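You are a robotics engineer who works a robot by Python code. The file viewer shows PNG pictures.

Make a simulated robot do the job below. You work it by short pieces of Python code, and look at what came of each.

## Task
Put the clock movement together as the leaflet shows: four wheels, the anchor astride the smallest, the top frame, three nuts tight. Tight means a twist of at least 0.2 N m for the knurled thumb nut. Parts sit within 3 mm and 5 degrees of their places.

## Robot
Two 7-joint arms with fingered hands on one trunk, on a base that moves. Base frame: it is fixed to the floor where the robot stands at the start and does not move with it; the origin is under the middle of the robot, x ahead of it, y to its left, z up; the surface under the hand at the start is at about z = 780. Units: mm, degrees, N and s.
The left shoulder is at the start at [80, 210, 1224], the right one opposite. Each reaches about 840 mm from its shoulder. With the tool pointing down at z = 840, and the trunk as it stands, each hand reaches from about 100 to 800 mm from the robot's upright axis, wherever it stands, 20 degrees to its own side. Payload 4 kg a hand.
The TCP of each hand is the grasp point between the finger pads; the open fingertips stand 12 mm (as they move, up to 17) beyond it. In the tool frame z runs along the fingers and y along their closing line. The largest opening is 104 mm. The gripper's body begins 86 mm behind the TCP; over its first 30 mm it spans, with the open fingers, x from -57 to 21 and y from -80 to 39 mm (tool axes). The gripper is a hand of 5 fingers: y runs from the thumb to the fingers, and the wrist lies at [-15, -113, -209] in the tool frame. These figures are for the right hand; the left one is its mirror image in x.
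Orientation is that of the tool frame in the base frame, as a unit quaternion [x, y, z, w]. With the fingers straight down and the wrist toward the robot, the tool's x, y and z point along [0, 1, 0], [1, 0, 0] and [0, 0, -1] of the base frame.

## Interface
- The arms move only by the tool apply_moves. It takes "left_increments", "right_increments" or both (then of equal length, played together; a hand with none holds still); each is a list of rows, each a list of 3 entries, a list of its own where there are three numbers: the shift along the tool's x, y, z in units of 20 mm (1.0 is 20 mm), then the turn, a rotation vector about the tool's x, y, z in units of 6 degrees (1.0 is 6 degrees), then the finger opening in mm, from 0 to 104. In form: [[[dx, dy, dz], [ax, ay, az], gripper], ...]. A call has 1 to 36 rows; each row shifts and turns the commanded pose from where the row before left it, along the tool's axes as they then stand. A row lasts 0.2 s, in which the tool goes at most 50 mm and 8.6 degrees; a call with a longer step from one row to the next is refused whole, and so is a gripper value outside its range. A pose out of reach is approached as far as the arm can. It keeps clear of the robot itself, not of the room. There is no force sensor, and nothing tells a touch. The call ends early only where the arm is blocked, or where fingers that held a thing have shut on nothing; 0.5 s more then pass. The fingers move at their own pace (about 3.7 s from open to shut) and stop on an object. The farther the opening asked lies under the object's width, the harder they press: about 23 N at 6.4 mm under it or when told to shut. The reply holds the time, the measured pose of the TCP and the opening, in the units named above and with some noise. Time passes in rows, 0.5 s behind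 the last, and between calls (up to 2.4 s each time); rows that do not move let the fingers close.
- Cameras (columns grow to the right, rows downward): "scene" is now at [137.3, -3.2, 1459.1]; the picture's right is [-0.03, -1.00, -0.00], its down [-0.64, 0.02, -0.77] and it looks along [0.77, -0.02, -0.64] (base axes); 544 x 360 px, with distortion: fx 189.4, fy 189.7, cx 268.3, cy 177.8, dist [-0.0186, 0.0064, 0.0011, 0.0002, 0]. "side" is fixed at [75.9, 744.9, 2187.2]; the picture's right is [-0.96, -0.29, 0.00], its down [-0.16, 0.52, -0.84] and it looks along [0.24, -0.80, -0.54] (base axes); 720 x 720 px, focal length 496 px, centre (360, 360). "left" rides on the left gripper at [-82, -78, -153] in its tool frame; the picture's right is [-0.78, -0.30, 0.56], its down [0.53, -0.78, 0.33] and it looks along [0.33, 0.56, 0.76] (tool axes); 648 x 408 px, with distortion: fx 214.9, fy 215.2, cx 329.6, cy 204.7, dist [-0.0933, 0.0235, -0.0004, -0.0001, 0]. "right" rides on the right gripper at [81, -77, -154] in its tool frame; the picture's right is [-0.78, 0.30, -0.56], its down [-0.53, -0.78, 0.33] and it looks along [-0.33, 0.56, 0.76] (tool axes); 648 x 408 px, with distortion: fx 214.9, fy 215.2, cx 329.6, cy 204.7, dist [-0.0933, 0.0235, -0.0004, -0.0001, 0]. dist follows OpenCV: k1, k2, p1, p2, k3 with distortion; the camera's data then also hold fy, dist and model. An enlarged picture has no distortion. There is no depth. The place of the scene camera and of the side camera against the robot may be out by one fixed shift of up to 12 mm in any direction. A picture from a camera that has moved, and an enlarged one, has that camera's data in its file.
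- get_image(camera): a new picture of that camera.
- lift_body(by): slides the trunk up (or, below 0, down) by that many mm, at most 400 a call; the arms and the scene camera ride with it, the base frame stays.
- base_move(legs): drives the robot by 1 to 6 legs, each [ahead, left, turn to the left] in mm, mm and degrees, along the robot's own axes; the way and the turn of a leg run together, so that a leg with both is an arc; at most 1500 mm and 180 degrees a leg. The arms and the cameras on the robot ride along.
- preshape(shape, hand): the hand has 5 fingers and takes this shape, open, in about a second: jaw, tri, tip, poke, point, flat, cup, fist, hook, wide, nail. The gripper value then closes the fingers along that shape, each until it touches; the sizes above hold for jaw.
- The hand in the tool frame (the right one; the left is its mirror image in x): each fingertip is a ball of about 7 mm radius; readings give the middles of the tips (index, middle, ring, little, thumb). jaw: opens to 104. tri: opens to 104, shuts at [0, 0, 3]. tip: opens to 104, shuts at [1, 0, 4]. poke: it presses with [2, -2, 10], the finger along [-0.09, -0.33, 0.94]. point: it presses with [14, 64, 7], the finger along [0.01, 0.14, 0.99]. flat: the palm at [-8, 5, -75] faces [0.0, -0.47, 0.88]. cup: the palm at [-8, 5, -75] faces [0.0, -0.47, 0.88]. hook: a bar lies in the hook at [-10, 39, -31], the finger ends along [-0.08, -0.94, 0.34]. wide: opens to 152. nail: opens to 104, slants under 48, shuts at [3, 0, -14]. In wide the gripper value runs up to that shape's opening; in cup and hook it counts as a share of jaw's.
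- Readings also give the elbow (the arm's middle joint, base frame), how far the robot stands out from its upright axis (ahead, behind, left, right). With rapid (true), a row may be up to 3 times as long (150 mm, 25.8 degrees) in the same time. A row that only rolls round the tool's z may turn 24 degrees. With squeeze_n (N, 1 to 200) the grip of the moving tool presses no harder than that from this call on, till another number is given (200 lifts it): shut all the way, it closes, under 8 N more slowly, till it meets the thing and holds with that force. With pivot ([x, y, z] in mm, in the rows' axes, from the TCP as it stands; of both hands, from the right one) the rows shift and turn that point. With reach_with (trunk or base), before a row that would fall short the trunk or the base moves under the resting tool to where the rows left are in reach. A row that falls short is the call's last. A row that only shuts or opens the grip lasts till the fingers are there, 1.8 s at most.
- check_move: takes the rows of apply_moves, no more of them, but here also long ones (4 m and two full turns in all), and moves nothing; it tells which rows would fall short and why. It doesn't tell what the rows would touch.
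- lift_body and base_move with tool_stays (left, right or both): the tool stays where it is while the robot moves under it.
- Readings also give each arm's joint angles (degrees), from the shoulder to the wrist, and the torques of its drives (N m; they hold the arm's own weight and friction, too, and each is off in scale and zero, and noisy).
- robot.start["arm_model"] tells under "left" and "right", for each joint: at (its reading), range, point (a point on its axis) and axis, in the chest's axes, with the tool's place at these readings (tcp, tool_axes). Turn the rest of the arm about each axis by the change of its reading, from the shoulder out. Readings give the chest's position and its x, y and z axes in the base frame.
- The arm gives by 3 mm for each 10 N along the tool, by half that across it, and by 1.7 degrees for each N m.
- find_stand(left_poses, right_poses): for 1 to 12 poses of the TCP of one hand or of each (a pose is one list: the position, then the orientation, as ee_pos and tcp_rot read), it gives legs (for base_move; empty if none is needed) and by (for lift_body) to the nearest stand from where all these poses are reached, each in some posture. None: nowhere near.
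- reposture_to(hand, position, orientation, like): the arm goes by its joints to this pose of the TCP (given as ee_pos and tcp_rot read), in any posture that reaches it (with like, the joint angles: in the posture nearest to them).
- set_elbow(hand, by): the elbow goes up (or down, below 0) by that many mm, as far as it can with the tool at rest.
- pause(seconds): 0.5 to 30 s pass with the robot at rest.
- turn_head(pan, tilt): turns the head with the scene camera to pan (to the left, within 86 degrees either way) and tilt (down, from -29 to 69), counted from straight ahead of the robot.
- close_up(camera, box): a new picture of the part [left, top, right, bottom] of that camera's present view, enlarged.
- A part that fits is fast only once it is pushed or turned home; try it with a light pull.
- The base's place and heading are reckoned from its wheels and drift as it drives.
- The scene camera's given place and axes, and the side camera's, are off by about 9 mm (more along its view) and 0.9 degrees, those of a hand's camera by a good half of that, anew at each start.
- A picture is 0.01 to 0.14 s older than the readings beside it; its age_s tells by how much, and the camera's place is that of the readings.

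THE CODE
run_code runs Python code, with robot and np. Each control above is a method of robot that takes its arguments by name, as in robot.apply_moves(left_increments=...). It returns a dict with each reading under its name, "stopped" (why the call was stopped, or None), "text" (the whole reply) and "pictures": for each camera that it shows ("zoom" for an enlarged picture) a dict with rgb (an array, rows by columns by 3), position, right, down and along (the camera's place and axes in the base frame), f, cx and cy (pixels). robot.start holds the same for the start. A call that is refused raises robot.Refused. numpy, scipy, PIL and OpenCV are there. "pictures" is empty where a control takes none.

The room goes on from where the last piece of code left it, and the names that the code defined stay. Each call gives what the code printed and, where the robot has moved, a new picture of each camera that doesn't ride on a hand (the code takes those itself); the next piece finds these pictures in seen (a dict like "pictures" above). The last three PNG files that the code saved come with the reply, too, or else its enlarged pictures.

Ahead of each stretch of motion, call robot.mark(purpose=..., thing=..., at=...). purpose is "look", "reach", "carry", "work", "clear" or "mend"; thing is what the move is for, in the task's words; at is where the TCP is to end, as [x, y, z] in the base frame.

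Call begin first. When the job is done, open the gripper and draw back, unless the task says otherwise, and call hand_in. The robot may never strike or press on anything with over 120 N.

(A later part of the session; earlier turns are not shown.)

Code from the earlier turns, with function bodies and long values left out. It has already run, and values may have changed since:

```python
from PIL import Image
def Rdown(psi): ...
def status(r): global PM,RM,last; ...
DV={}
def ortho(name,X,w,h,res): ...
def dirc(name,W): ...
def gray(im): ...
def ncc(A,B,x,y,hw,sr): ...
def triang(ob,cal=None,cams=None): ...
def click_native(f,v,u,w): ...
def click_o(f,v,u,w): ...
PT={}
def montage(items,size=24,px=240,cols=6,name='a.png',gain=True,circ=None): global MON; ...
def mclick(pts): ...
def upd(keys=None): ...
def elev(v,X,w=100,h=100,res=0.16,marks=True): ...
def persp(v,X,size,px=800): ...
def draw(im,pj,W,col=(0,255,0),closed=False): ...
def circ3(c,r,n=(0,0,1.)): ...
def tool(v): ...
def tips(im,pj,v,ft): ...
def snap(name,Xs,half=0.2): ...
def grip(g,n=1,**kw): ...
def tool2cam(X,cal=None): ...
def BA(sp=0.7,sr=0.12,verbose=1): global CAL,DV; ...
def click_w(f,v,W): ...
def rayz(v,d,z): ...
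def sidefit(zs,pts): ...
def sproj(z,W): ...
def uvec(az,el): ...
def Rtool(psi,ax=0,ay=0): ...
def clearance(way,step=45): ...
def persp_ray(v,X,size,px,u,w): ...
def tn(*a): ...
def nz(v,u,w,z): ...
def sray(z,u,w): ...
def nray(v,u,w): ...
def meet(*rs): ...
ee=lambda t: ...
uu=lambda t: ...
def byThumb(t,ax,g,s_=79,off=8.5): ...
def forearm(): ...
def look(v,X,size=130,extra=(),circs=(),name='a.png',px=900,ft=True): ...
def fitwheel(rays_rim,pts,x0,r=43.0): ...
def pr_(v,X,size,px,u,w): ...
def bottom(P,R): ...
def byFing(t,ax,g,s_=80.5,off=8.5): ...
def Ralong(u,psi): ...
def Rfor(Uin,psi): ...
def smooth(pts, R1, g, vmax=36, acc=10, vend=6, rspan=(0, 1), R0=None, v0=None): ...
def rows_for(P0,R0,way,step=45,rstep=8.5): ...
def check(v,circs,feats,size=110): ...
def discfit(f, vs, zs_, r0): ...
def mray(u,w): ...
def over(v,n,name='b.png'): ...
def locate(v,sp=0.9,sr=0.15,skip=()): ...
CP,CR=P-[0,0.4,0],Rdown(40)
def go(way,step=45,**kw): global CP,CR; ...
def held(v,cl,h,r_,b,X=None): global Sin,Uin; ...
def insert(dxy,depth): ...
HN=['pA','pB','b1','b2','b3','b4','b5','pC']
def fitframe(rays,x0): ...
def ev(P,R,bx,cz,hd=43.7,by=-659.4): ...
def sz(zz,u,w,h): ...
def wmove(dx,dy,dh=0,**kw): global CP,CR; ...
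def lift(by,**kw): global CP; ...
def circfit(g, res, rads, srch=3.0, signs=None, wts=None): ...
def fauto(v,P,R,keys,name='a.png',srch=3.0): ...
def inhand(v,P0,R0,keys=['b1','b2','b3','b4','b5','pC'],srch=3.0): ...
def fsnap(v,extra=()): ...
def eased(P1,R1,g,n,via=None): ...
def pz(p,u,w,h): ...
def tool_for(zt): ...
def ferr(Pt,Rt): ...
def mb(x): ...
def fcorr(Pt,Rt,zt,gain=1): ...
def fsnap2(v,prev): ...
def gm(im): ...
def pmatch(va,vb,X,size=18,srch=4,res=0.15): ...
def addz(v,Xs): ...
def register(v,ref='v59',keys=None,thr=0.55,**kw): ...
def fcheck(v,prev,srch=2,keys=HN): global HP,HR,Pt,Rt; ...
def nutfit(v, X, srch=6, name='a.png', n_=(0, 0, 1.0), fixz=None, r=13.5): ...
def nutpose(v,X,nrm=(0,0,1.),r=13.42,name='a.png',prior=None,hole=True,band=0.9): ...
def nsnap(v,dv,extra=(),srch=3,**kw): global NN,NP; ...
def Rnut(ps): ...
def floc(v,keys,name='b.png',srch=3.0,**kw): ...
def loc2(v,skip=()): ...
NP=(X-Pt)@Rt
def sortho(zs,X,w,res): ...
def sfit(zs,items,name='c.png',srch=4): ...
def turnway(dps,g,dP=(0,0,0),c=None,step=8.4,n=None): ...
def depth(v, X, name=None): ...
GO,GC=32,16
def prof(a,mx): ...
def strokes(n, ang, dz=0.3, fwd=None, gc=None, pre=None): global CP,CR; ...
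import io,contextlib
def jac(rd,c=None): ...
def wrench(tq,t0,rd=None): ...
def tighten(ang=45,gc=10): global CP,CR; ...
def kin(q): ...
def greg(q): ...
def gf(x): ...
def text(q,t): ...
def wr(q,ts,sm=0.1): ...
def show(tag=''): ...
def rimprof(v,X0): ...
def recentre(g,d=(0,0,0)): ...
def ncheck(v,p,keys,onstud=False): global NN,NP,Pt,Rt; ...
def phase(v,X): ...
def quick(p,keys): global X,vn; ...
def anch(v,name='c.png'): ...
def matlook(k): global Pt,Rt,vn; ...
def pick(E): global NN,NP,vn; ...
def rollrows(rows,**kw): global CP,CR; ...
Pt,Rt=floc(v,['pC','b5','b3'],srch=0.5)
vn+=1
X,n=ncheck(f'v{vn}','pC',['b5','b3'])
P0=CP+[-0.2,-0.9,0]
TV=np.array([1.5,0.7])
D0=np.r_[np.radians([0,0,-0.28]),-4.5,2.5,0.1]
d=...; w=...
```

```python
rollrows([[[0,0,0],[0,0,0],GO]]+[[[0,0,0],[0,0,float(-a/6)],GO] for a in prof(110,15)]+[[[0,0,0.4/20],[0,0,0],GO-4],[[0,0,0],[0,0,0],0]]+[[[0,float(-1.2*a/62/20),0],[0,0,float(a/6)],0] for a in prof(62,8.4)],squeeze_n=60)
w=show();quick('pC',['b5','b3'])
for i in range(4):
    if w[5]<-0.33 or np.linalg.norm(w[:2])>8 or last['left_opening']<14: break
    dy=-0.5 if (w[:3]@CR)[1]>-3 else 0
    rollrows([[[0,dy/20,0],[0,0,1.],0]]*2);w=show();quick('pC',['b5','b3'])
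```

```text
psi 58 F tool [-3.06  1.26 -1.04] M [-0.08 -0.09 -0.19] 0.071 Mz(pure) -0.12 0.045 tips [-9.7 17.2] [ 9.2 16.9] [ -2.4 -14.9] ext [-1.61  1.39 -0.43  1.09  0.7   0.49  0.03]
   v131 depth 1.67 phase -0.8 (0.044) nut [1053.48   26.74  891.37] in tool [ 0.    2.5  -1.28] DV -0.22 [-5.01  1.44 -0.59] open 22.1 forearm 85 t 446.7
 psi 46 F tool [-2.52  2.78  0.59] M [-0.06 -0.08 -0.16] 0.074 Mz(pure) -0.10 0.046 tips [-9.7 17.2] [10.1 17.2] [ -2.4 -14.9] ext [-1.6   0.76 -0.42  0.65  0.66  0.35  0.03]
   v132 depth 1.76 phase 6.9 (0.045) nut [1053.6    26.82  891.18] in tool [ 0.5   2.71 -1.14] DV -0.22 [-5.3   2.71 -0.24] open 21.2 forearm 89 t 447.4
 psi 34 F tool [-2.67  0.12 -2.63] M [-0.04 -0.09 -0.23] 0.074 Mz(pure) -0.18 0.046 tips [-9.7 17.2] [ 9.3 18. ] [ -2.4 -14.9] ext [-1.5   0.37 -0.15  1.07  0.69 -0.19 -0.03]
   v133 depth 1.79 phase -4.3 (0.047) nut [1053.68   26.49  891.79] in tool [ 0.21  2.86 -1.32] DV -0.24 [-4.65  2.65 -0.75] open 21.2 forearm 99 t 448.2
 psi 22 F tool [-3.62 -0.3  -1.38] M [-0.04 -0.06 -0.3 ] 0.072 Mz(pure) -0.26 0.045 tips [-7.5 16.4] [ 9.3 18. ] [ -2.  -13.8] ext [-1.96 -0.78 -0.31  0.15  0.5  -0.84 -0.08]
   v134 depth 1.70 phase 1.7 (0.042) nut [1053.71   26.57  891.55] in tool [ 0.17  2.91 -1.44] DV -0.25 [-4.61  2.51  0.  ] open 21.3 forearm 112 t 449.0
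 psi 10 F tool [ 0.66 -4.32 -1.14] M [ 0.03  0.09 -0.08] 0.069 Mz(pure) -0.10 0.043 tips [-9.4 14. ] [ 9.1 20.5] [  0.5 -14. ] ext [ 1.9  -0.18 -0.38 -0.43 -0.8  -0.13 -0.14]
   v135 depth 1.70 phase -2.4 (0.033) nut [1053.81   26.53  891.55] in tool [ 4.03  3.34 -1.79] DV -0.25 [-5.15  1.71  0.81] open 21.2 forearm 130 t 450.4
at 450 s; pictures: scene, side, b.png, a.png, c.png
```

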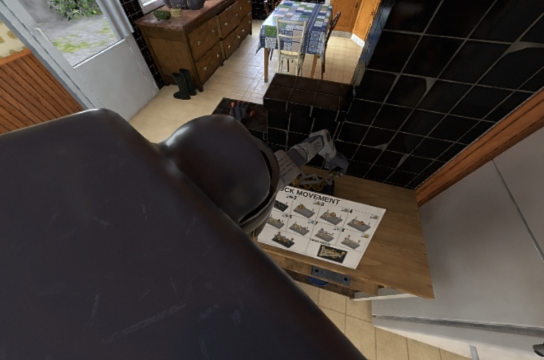

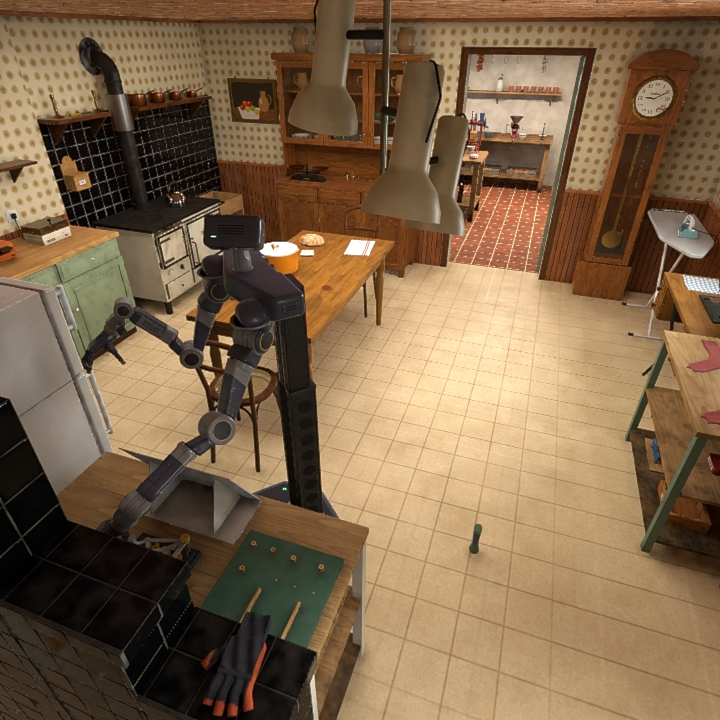

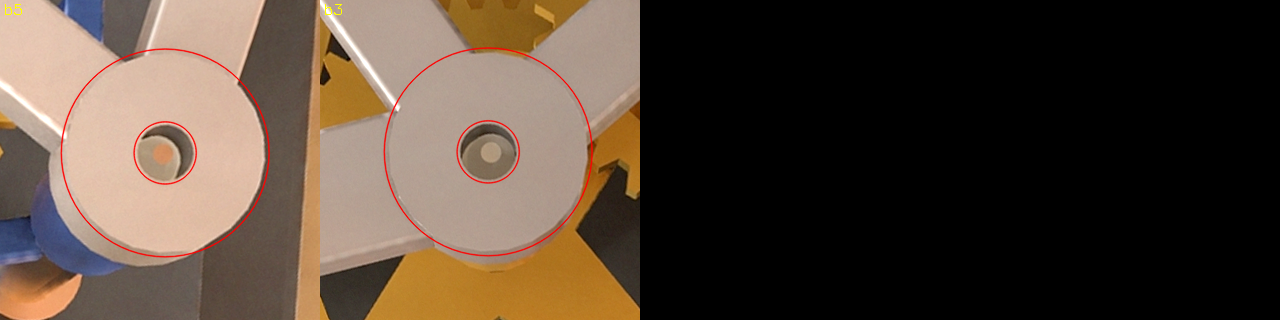

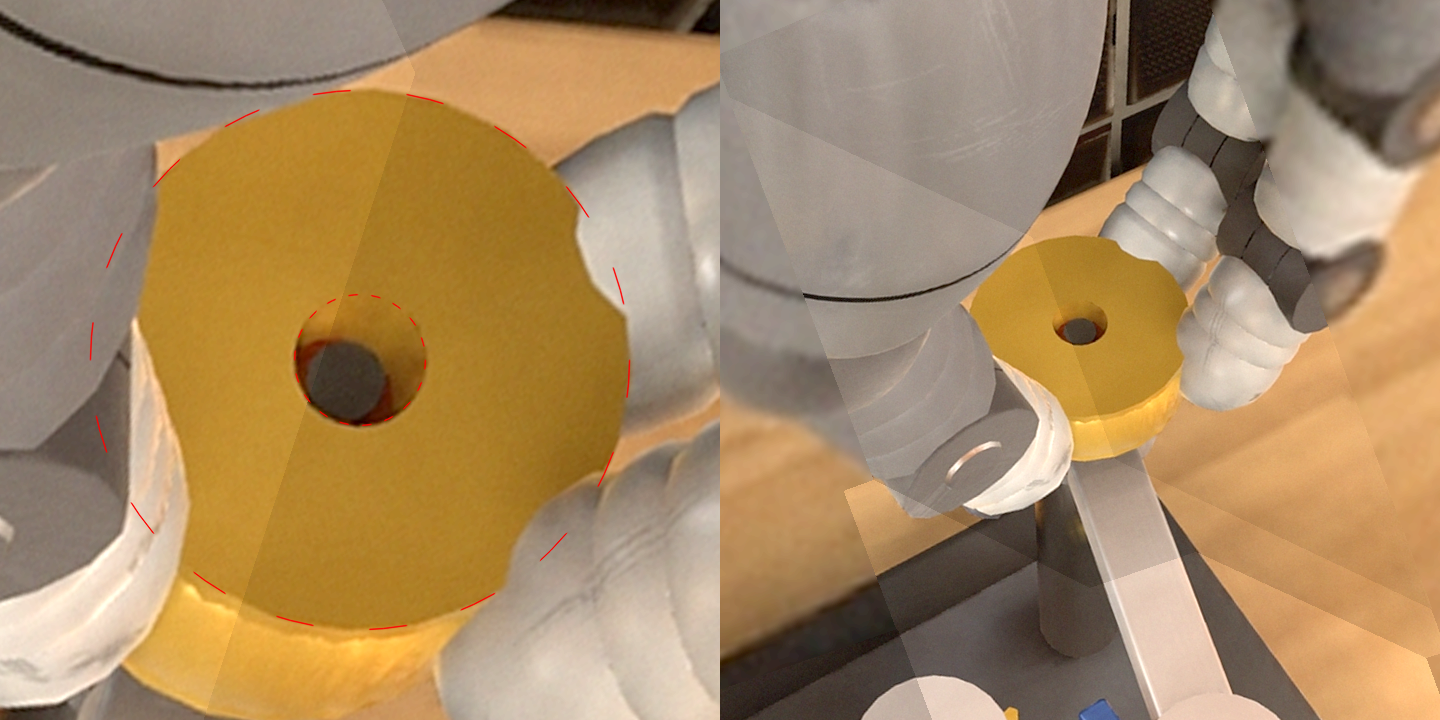

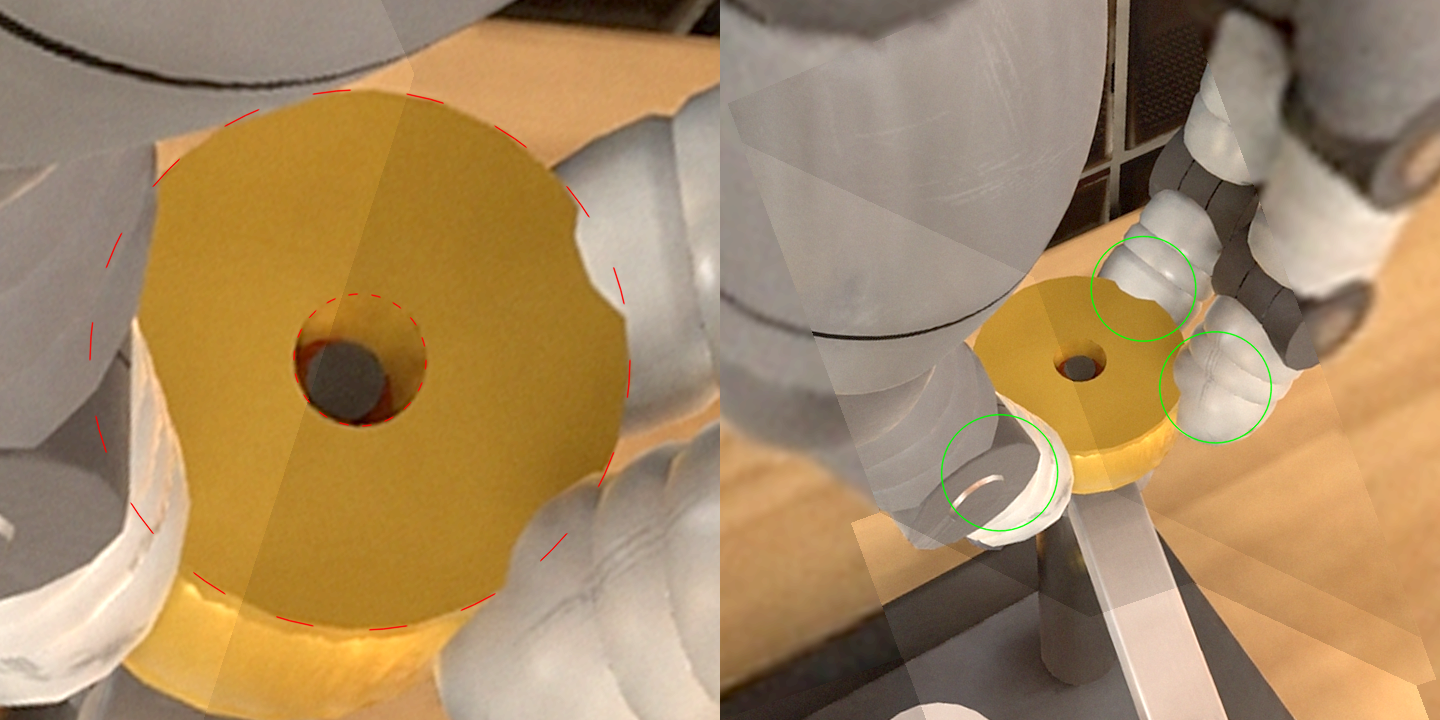

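```python
CEN=np.array([1059.7,17.92,889.2])+Rdown(10)@np.r_[TV,0]
rollrows([[[0,0,0],[0,0,0],GO+3]]+recentre(GO+3,[0.2,-0.5,-0.2])+[[[0,0,0],[0,0,float(-a/6)],GO] for a in prof(70,15)]+[[[0,0,0],[0,0,0],0]]);w=show();quick('pC',['b5','b3'])
rollrows([[[0,-0.4/20,0],[0,0,a/6],0] for a in (4,8,8,6)]);w=show();quick('pC',['b5','b3'])
for i in range(2):
    if w[5]<-0.33 or np.linalg.norm(w[:2])>8 or last['left_opening']<14: break
    dy=-0.7 if (w[:3]@CR)[1]>-3.5 else 0
    rollrows([[[0,dy/20,0],[0,0,1.],0]]*2);w=show();quick('pC',['b5','b3'])
```

```text
psi 80 F tool [ 1.73  0.39 -0.94] M [-0.05 -0.05 -0.06] 0.066 Mz(pure) -0.02 0.043 tips [-9.3 16.4] [ 9.9 16.7] [ -0.5 -17.5] ext [ 0.97  0.55  0.37 -0.03 -0.24 -0.12 -0.07]
   v136 depth 1.64 phase -1.9 (0.042) nut [1053.22   26.63  891.33] in tool [ 0.99  1.37 -1.41] DV -0.23 [-5.45  0.81  0.01] open 16.6 forearm 84 t 454.3
 psi 54 F tool [-2.58 -1.78 -0.6 ] M [-0.04 -0.1  -0.22] 0.072 Mz(pure) -0.16 0.046 tips [-8.6 16.6] [ 9.9 15.3] [ -5.  -14.9] ext [-1.49 -1.83 -0.55  0.33  0.58 -0.24 -0.06]
   v137 depth 1.76 phase -3.1 (0.038) nut [1053.45   26.52  891.58] in tool [-1.5   2.1  -1.72] DV -0.25 [-5.81  1.95  0.4 ] open 16.7 forearm 87 t 455.6
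 psi 42 F tool [-3.78 -2.1  -0.01] M [-0.06 -0.11 -0.4 ] 0.074 Mz(pure) -0.33 0.047 tips [-9.5 18.7] [10.3 13.8] [ -4.6 -13.9] ext [-1.79 -1.89 -1.02 -0.14  0.66 -0.79 -0.16]
   v138 depth 1.70 phase -6.6 (0.042) nut [1053.64   26.51  891.62] in tool [-2.54  2.85 -1.64] DV -0.21 [-4.6   1.88 -0.54] open 16.4 forearm 92 t 456.4
at 456 s; pictures: scene, side, b.png, a.png, c.png
```

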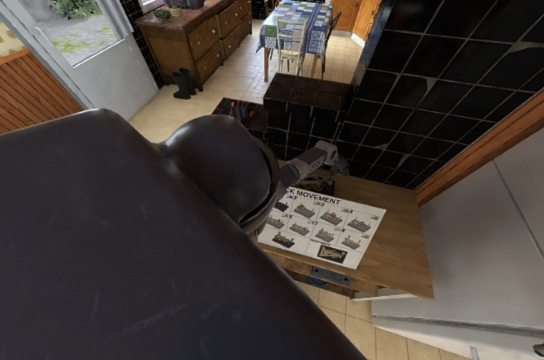

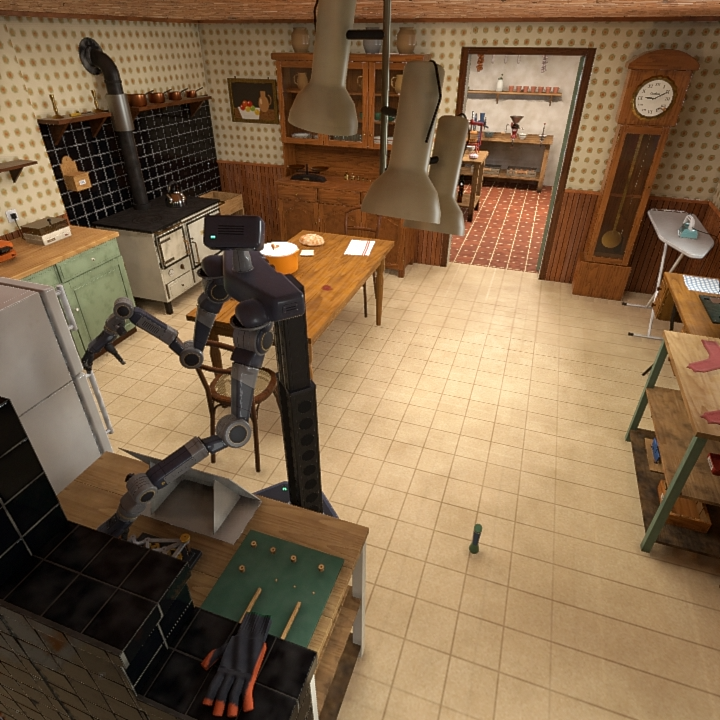

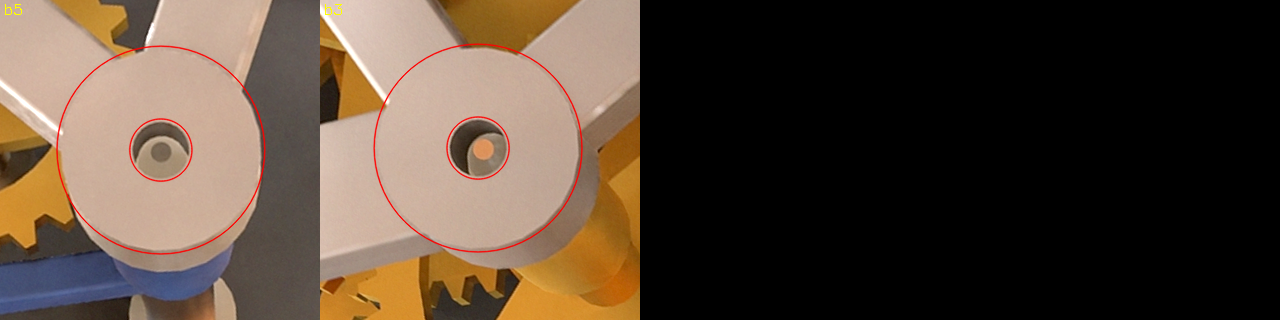

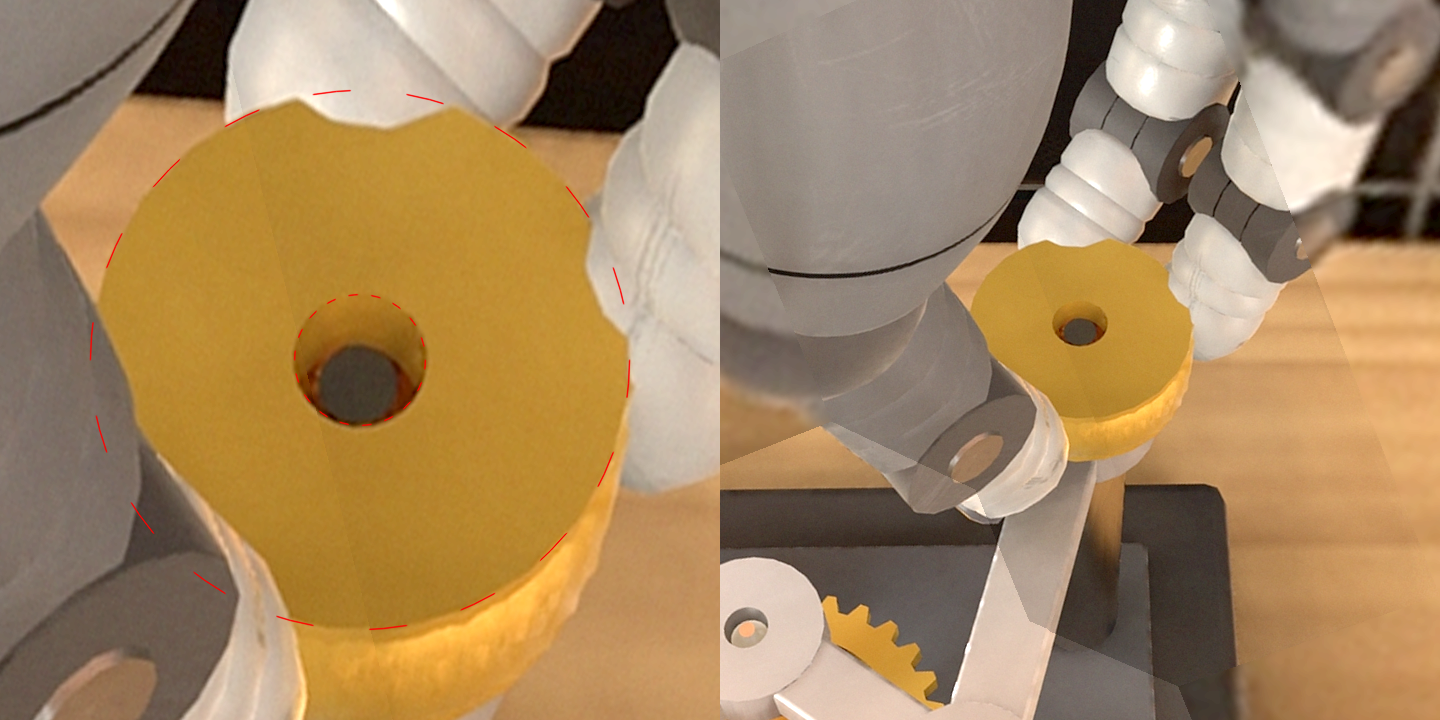

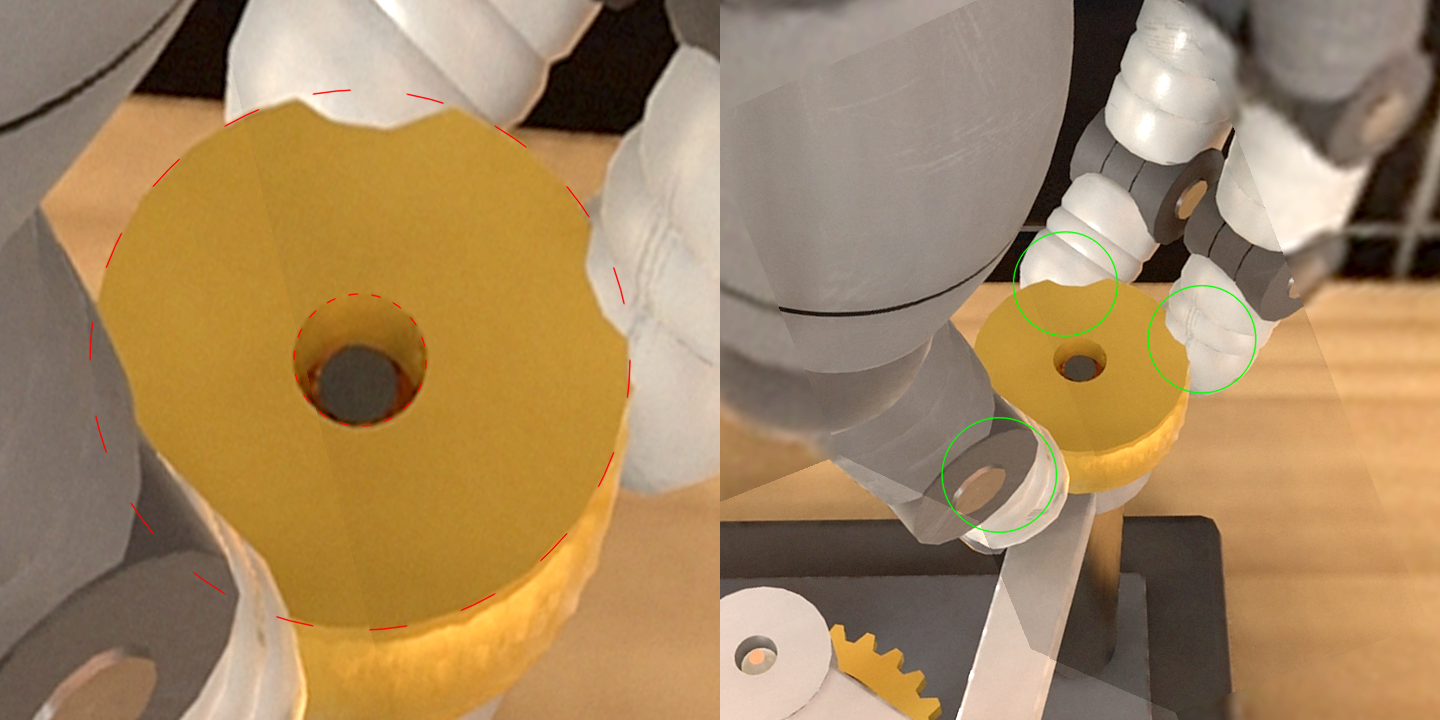

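```python
robot.mark(purpose='clear',thing='third nut',at=[985,20,1010])
grip(36,1,squeeze_n=200);show();quick('pC',['b5','b3'])
way=smooth([CP,CP+[0,0,24],[1030,18,965],[985,20,1010]],CR,36,vmax=30,acc=8,vend=4);way=[(P,R,36 if i<2 else 70) for i,(P,R,g) in enumerate(way)];print(clearance(way));go(way)
vn+=1;v=f'v{vn}';snap(v,[PT['pA'],PT['pB'],PT['pC'],PT['b5']+[0,0,18],PT['b1'],PT['b2'],PT['b3'],PT['qd'],PT['qb']]+[PT['F'+k]+[4,0,0] for k in HN[2:7]]);DV[v]=D0.copy();Pt,Rt=floc(v,HN[2:7])
for k in ('pA','pB','pC'):
    W=nutfit(v,PT[k]+[0,0,2],srch=3);X,n=nutpose(v,W);depth(v,X);print(k,phase(v,X))
im,pj=persp(v,[962,-12,850],240,1200);Image.fromarray(im).save('a.png')
Image.fromarray(np.hstack([anch('v59'),anch(v)])).save('c.png')
```

```text
t 458.5 stop None | cam-tcp [1055.7    20.37  889.92] yaw 42.09 z-tilt [0.07 0.01] | read [1056.1, 21.9, 890.2] open 35.6 
   q [36.1, 38.1, -35.8, 42.8, 34.1, -40.5, -20.0] tq [-0.39, 12.14, 0.45, 4.59, 0.23, 0.77, 0.04] elbow [783.8, -285.7, 1154.9] chest [853.7, -659.7, 1399.8]
   tips [[-9.8, 25.1, 4.0], [8.7, 25.1, 3.4], [25.6, -7.4, -54.4], [36.3, -8.2, -62.2], [0.3, -25.2, 3.2]]
 psi 42 F tool [0.23 0.72 0.86] M [-0.02  0.02  0.05] 0.074 Mz(pure) 0.05 0.046 tips [-9.8 25.1] [ 8.7 25.1] [  0.3 -25.2] ext [-0.22  0.25  0.09 -0.35 -0.05  0.04  0.03]
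   v139 depth 1.85 phase -6.0 (0.033) nut [1053.52   26.48  891.94] in tool [ 1.55  3.67 -1.97] DV -0.27 [-4.43  2.52  0.06] open 35.6 forearm 92 t 458.5
8 rows; min forearm 83 min cam 116 max ik err 0 min elbow angle 45
[(83, 116, 0, 45), (90, 118, 0, 48), (99, 124, 0, 53), (107, 135, 0, 59), (115, 147, 0, 64), (120, 158, 0, 68), (123, 164, 0, 70), (124, 167, 0, 71)]
t 460.6 stop None | cam-tcp [ 982.52   26.19 1010.45] yaw 42.05 z-tilt [ 0.02 -0.03] | read [982.9, 26.6, 1011.4] open 70.4 
   q [51.9, 36.5, -35.9, 70.1, 33.4, -65.2, -20.7] tq [0.22, 11.1, 0.67, 4.71, 0.25, 0.64, 0.04] elbow [738.6, -287.2, 1148.9] chest [853.4, -659.7, 1400.0]
   cmd [ 985.   20. 1010.] err [-2.48  6.19  0.45]
loc v140 [-0.    0.02 -0.35] [-4.49  2.16  0.05] {'Fb1': 0.04, 'Fb2': 0.15, 'Fb3': 0.1, 'Fb4': 0.05, 'Fb5': 0.07}
nut [871.91 -55.36 892.19] in tool [   8.6  -135.36  118.35]
v140 nut [872.   -55.38 892.47] tilt [-0.09  0.19] | in tool [   8.52 -135.3   118.06] tilt [-0.18 -0.04] n 152 cost 35
v140 stud depth 1.85 lateral -0.00
pA (np.float64(2.3785185672718665), np.float64(0.04118215205354667))
nut [878.37  40.52 891.9 ] in tool [ 75.89 -66.75 118.59]
v140 nut [878.39  40.51 891.96] tilt [ 0.13 -0.08] | in tool [ 75.87 -66.74 118.52] tilt [ 0.17 -0.03] n 153 cost 56
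v140 stud depth 1.85 lateral -0.10
pB (np.float64(-7.466584345505402), np.float64(0.02892107579764926))
nut [1053.68   26.19  892.37] in tool [-51.43  54.61 118.13]
v140 nut [1053.59   26.1   892.51] tilt [0.36 0.34] | in tool [-51.44  54.48 117.99] tilt [ 0.01 -0.48] n 149 cost 91
v140 stud depth 1.10 lateral -0.05
pC (np.float64(-4.991710788495884), np.float64(0.03523422272772583))
at 461 s; pictures: scene, side, b.png, a.png, c.png
```

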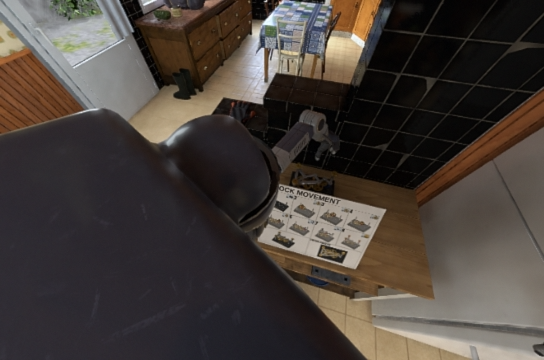

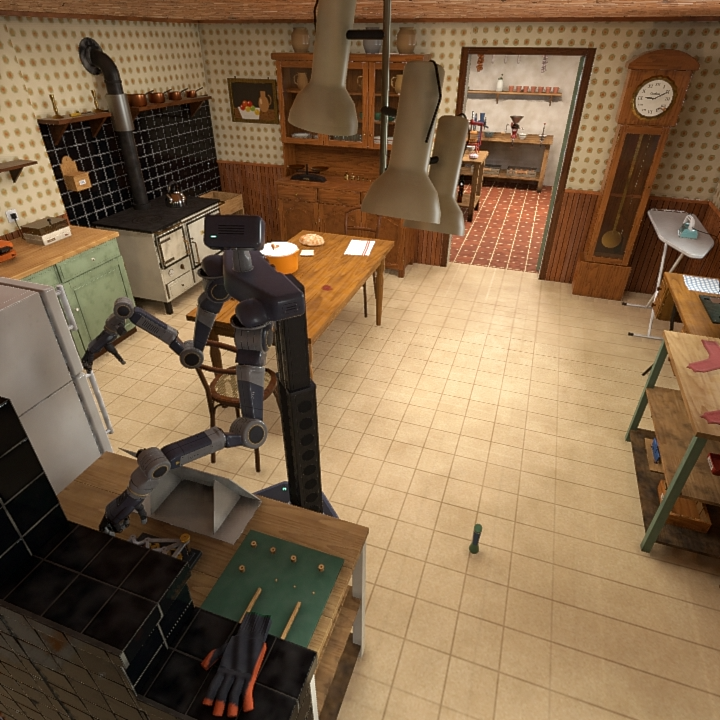

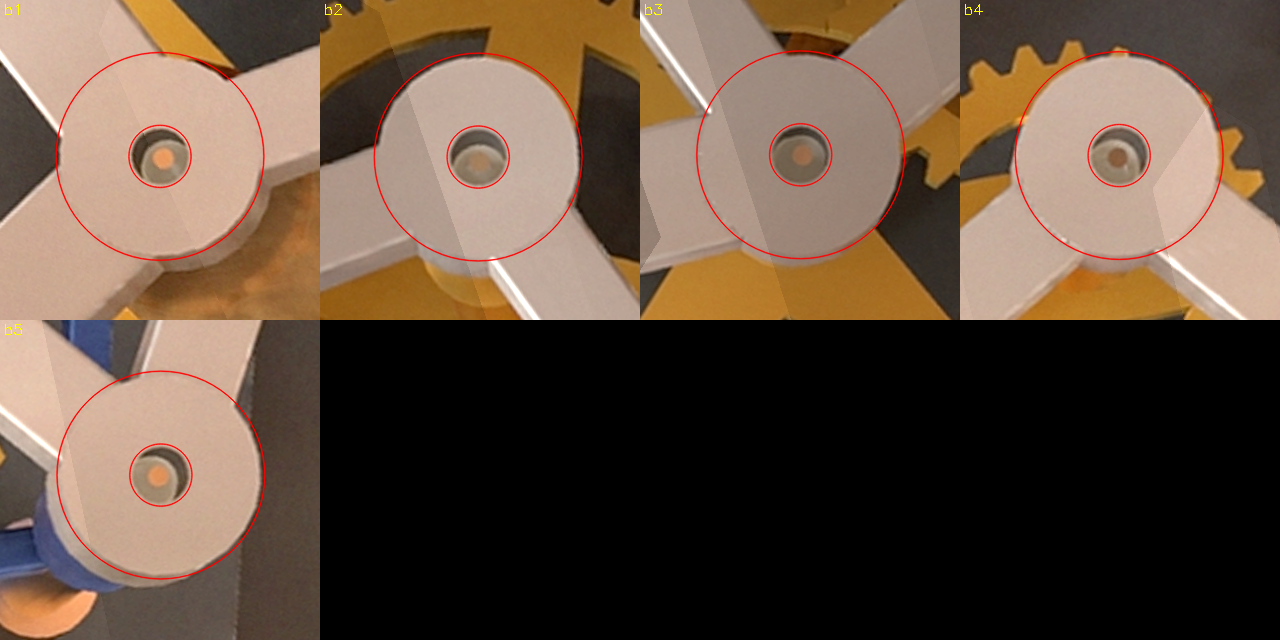

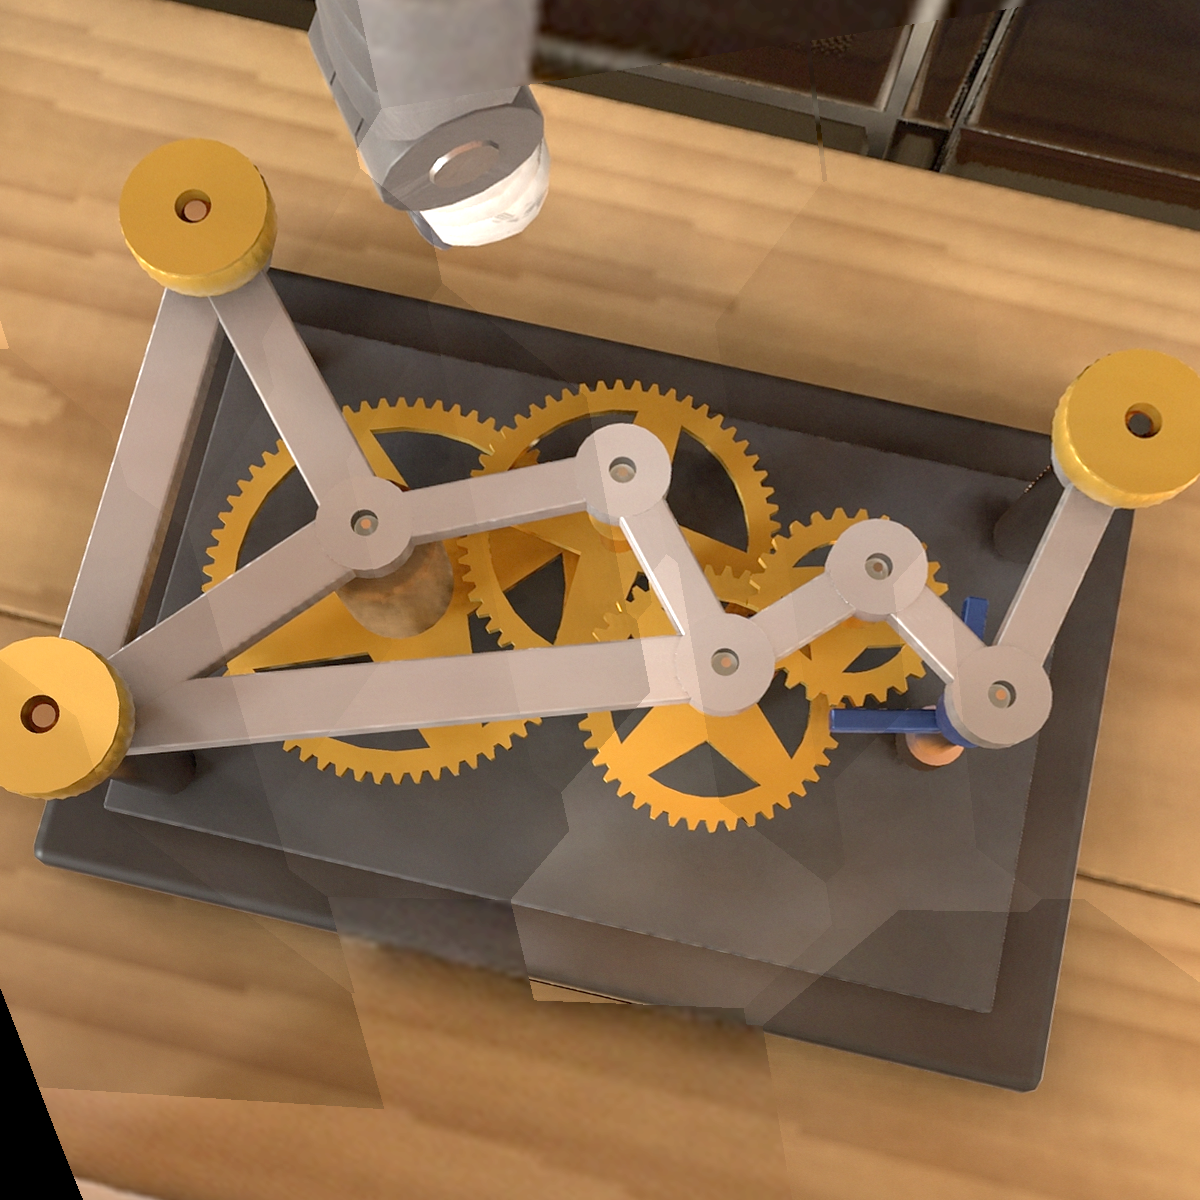

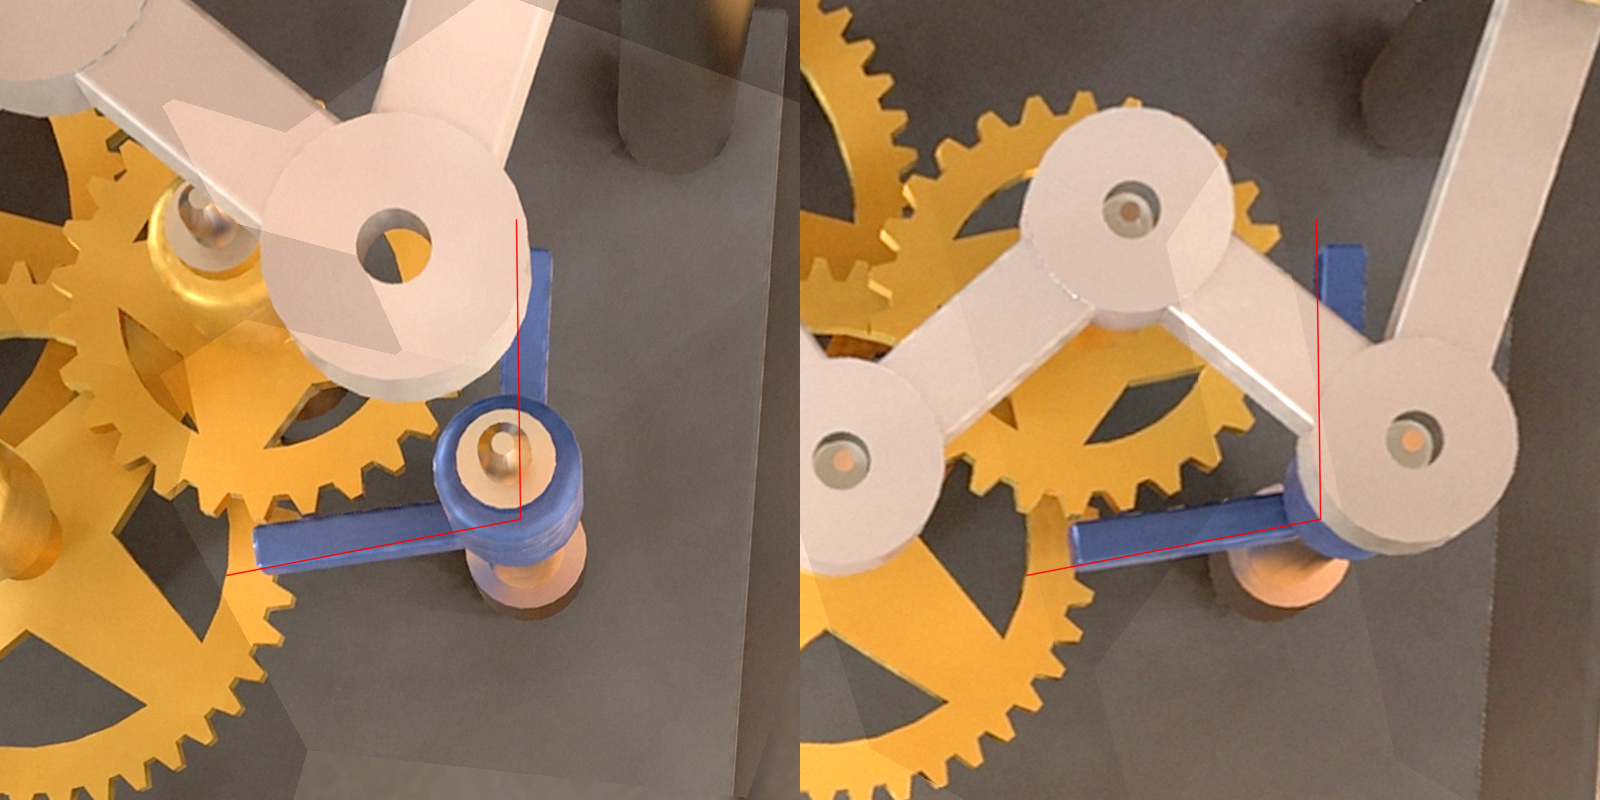

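```python
a=robot.start['pictures']['side']['rgb'];b=robot.get_image(camera='side')['pictures']['side']['rgb']
Image.fromarray(np.vstack([a[430:720,40:520],b[430:720,40:520]])).resize((960,1160),Image.BICUBIC).save('a.png')
im=ortho('v140',[1025,-12,843],60,60,0.06);im=np.ascontiguousarray((255*np.clip(im/np.percentile(im,99.5),0,1)**.6).astype(np.uint8));pj=lambda W:np.stack([(W[...,0]-995)/.06-.5,(18-W[...,1])/.06-.5],-1)
mid_=np.degrees(np.arctan2(*(PT['b4']-PT['b5'])[1::-1]));print(mid_)
for a_ in (mid_+50,mid_-50):
    for e,c in ((0,(255,0,0)),(-5,(255,255,0)),(5,(255,255,0))): draw(im,pj,PT['b5']+np.array([[22],[31]])*[np.cos(np.radians(a_+e)),np.sin(np.radians(a_+e)),0],c)
Image.fromarray(im).save('b.png')
```

```text
140.78092958140564
at 461 s; pictures: a.png, b.png
```

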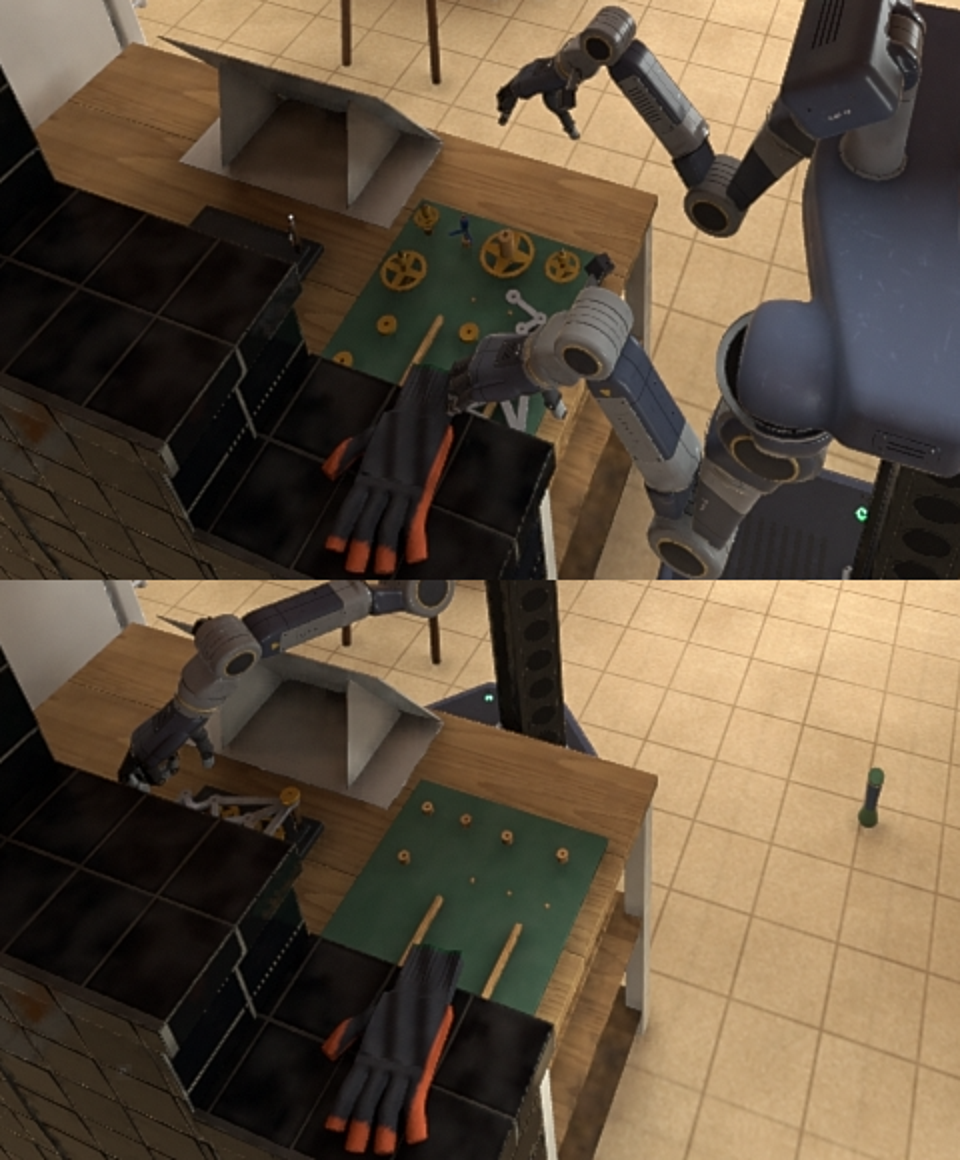

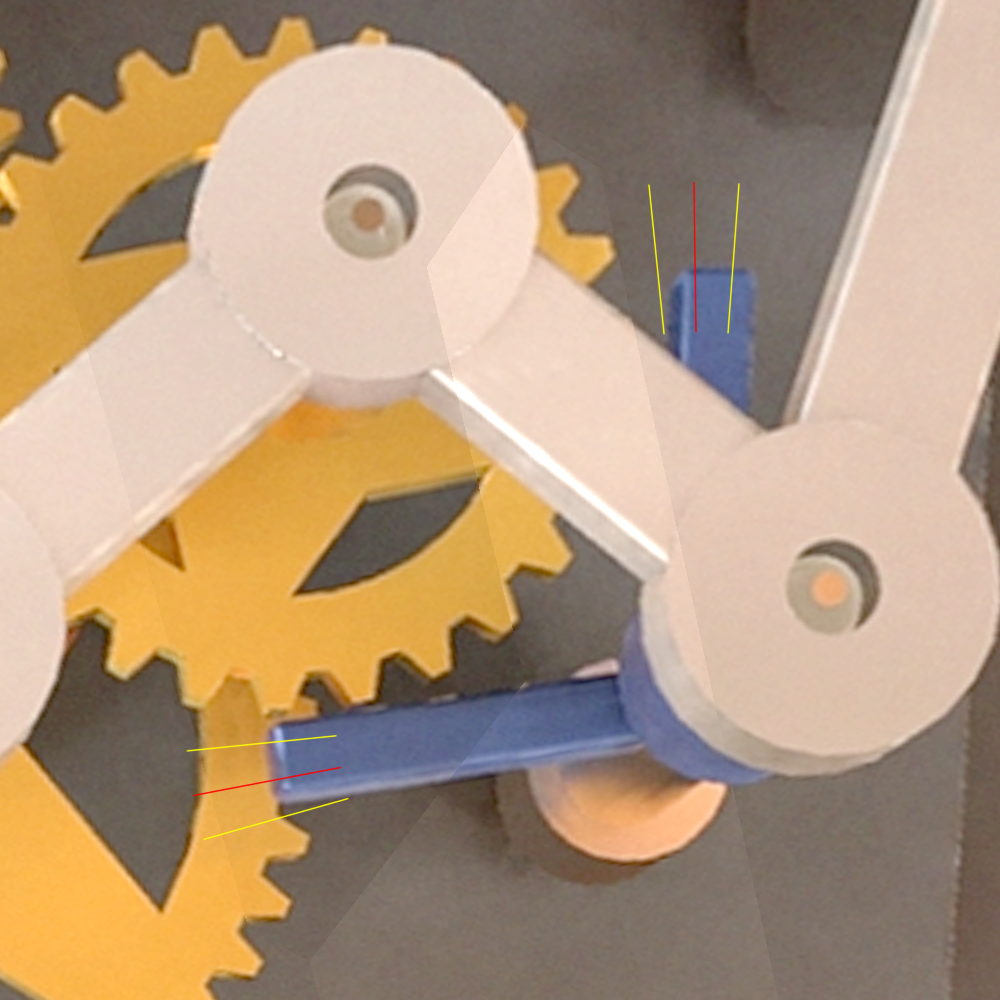

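Request:
hand_in()

```text
Handed in.
```

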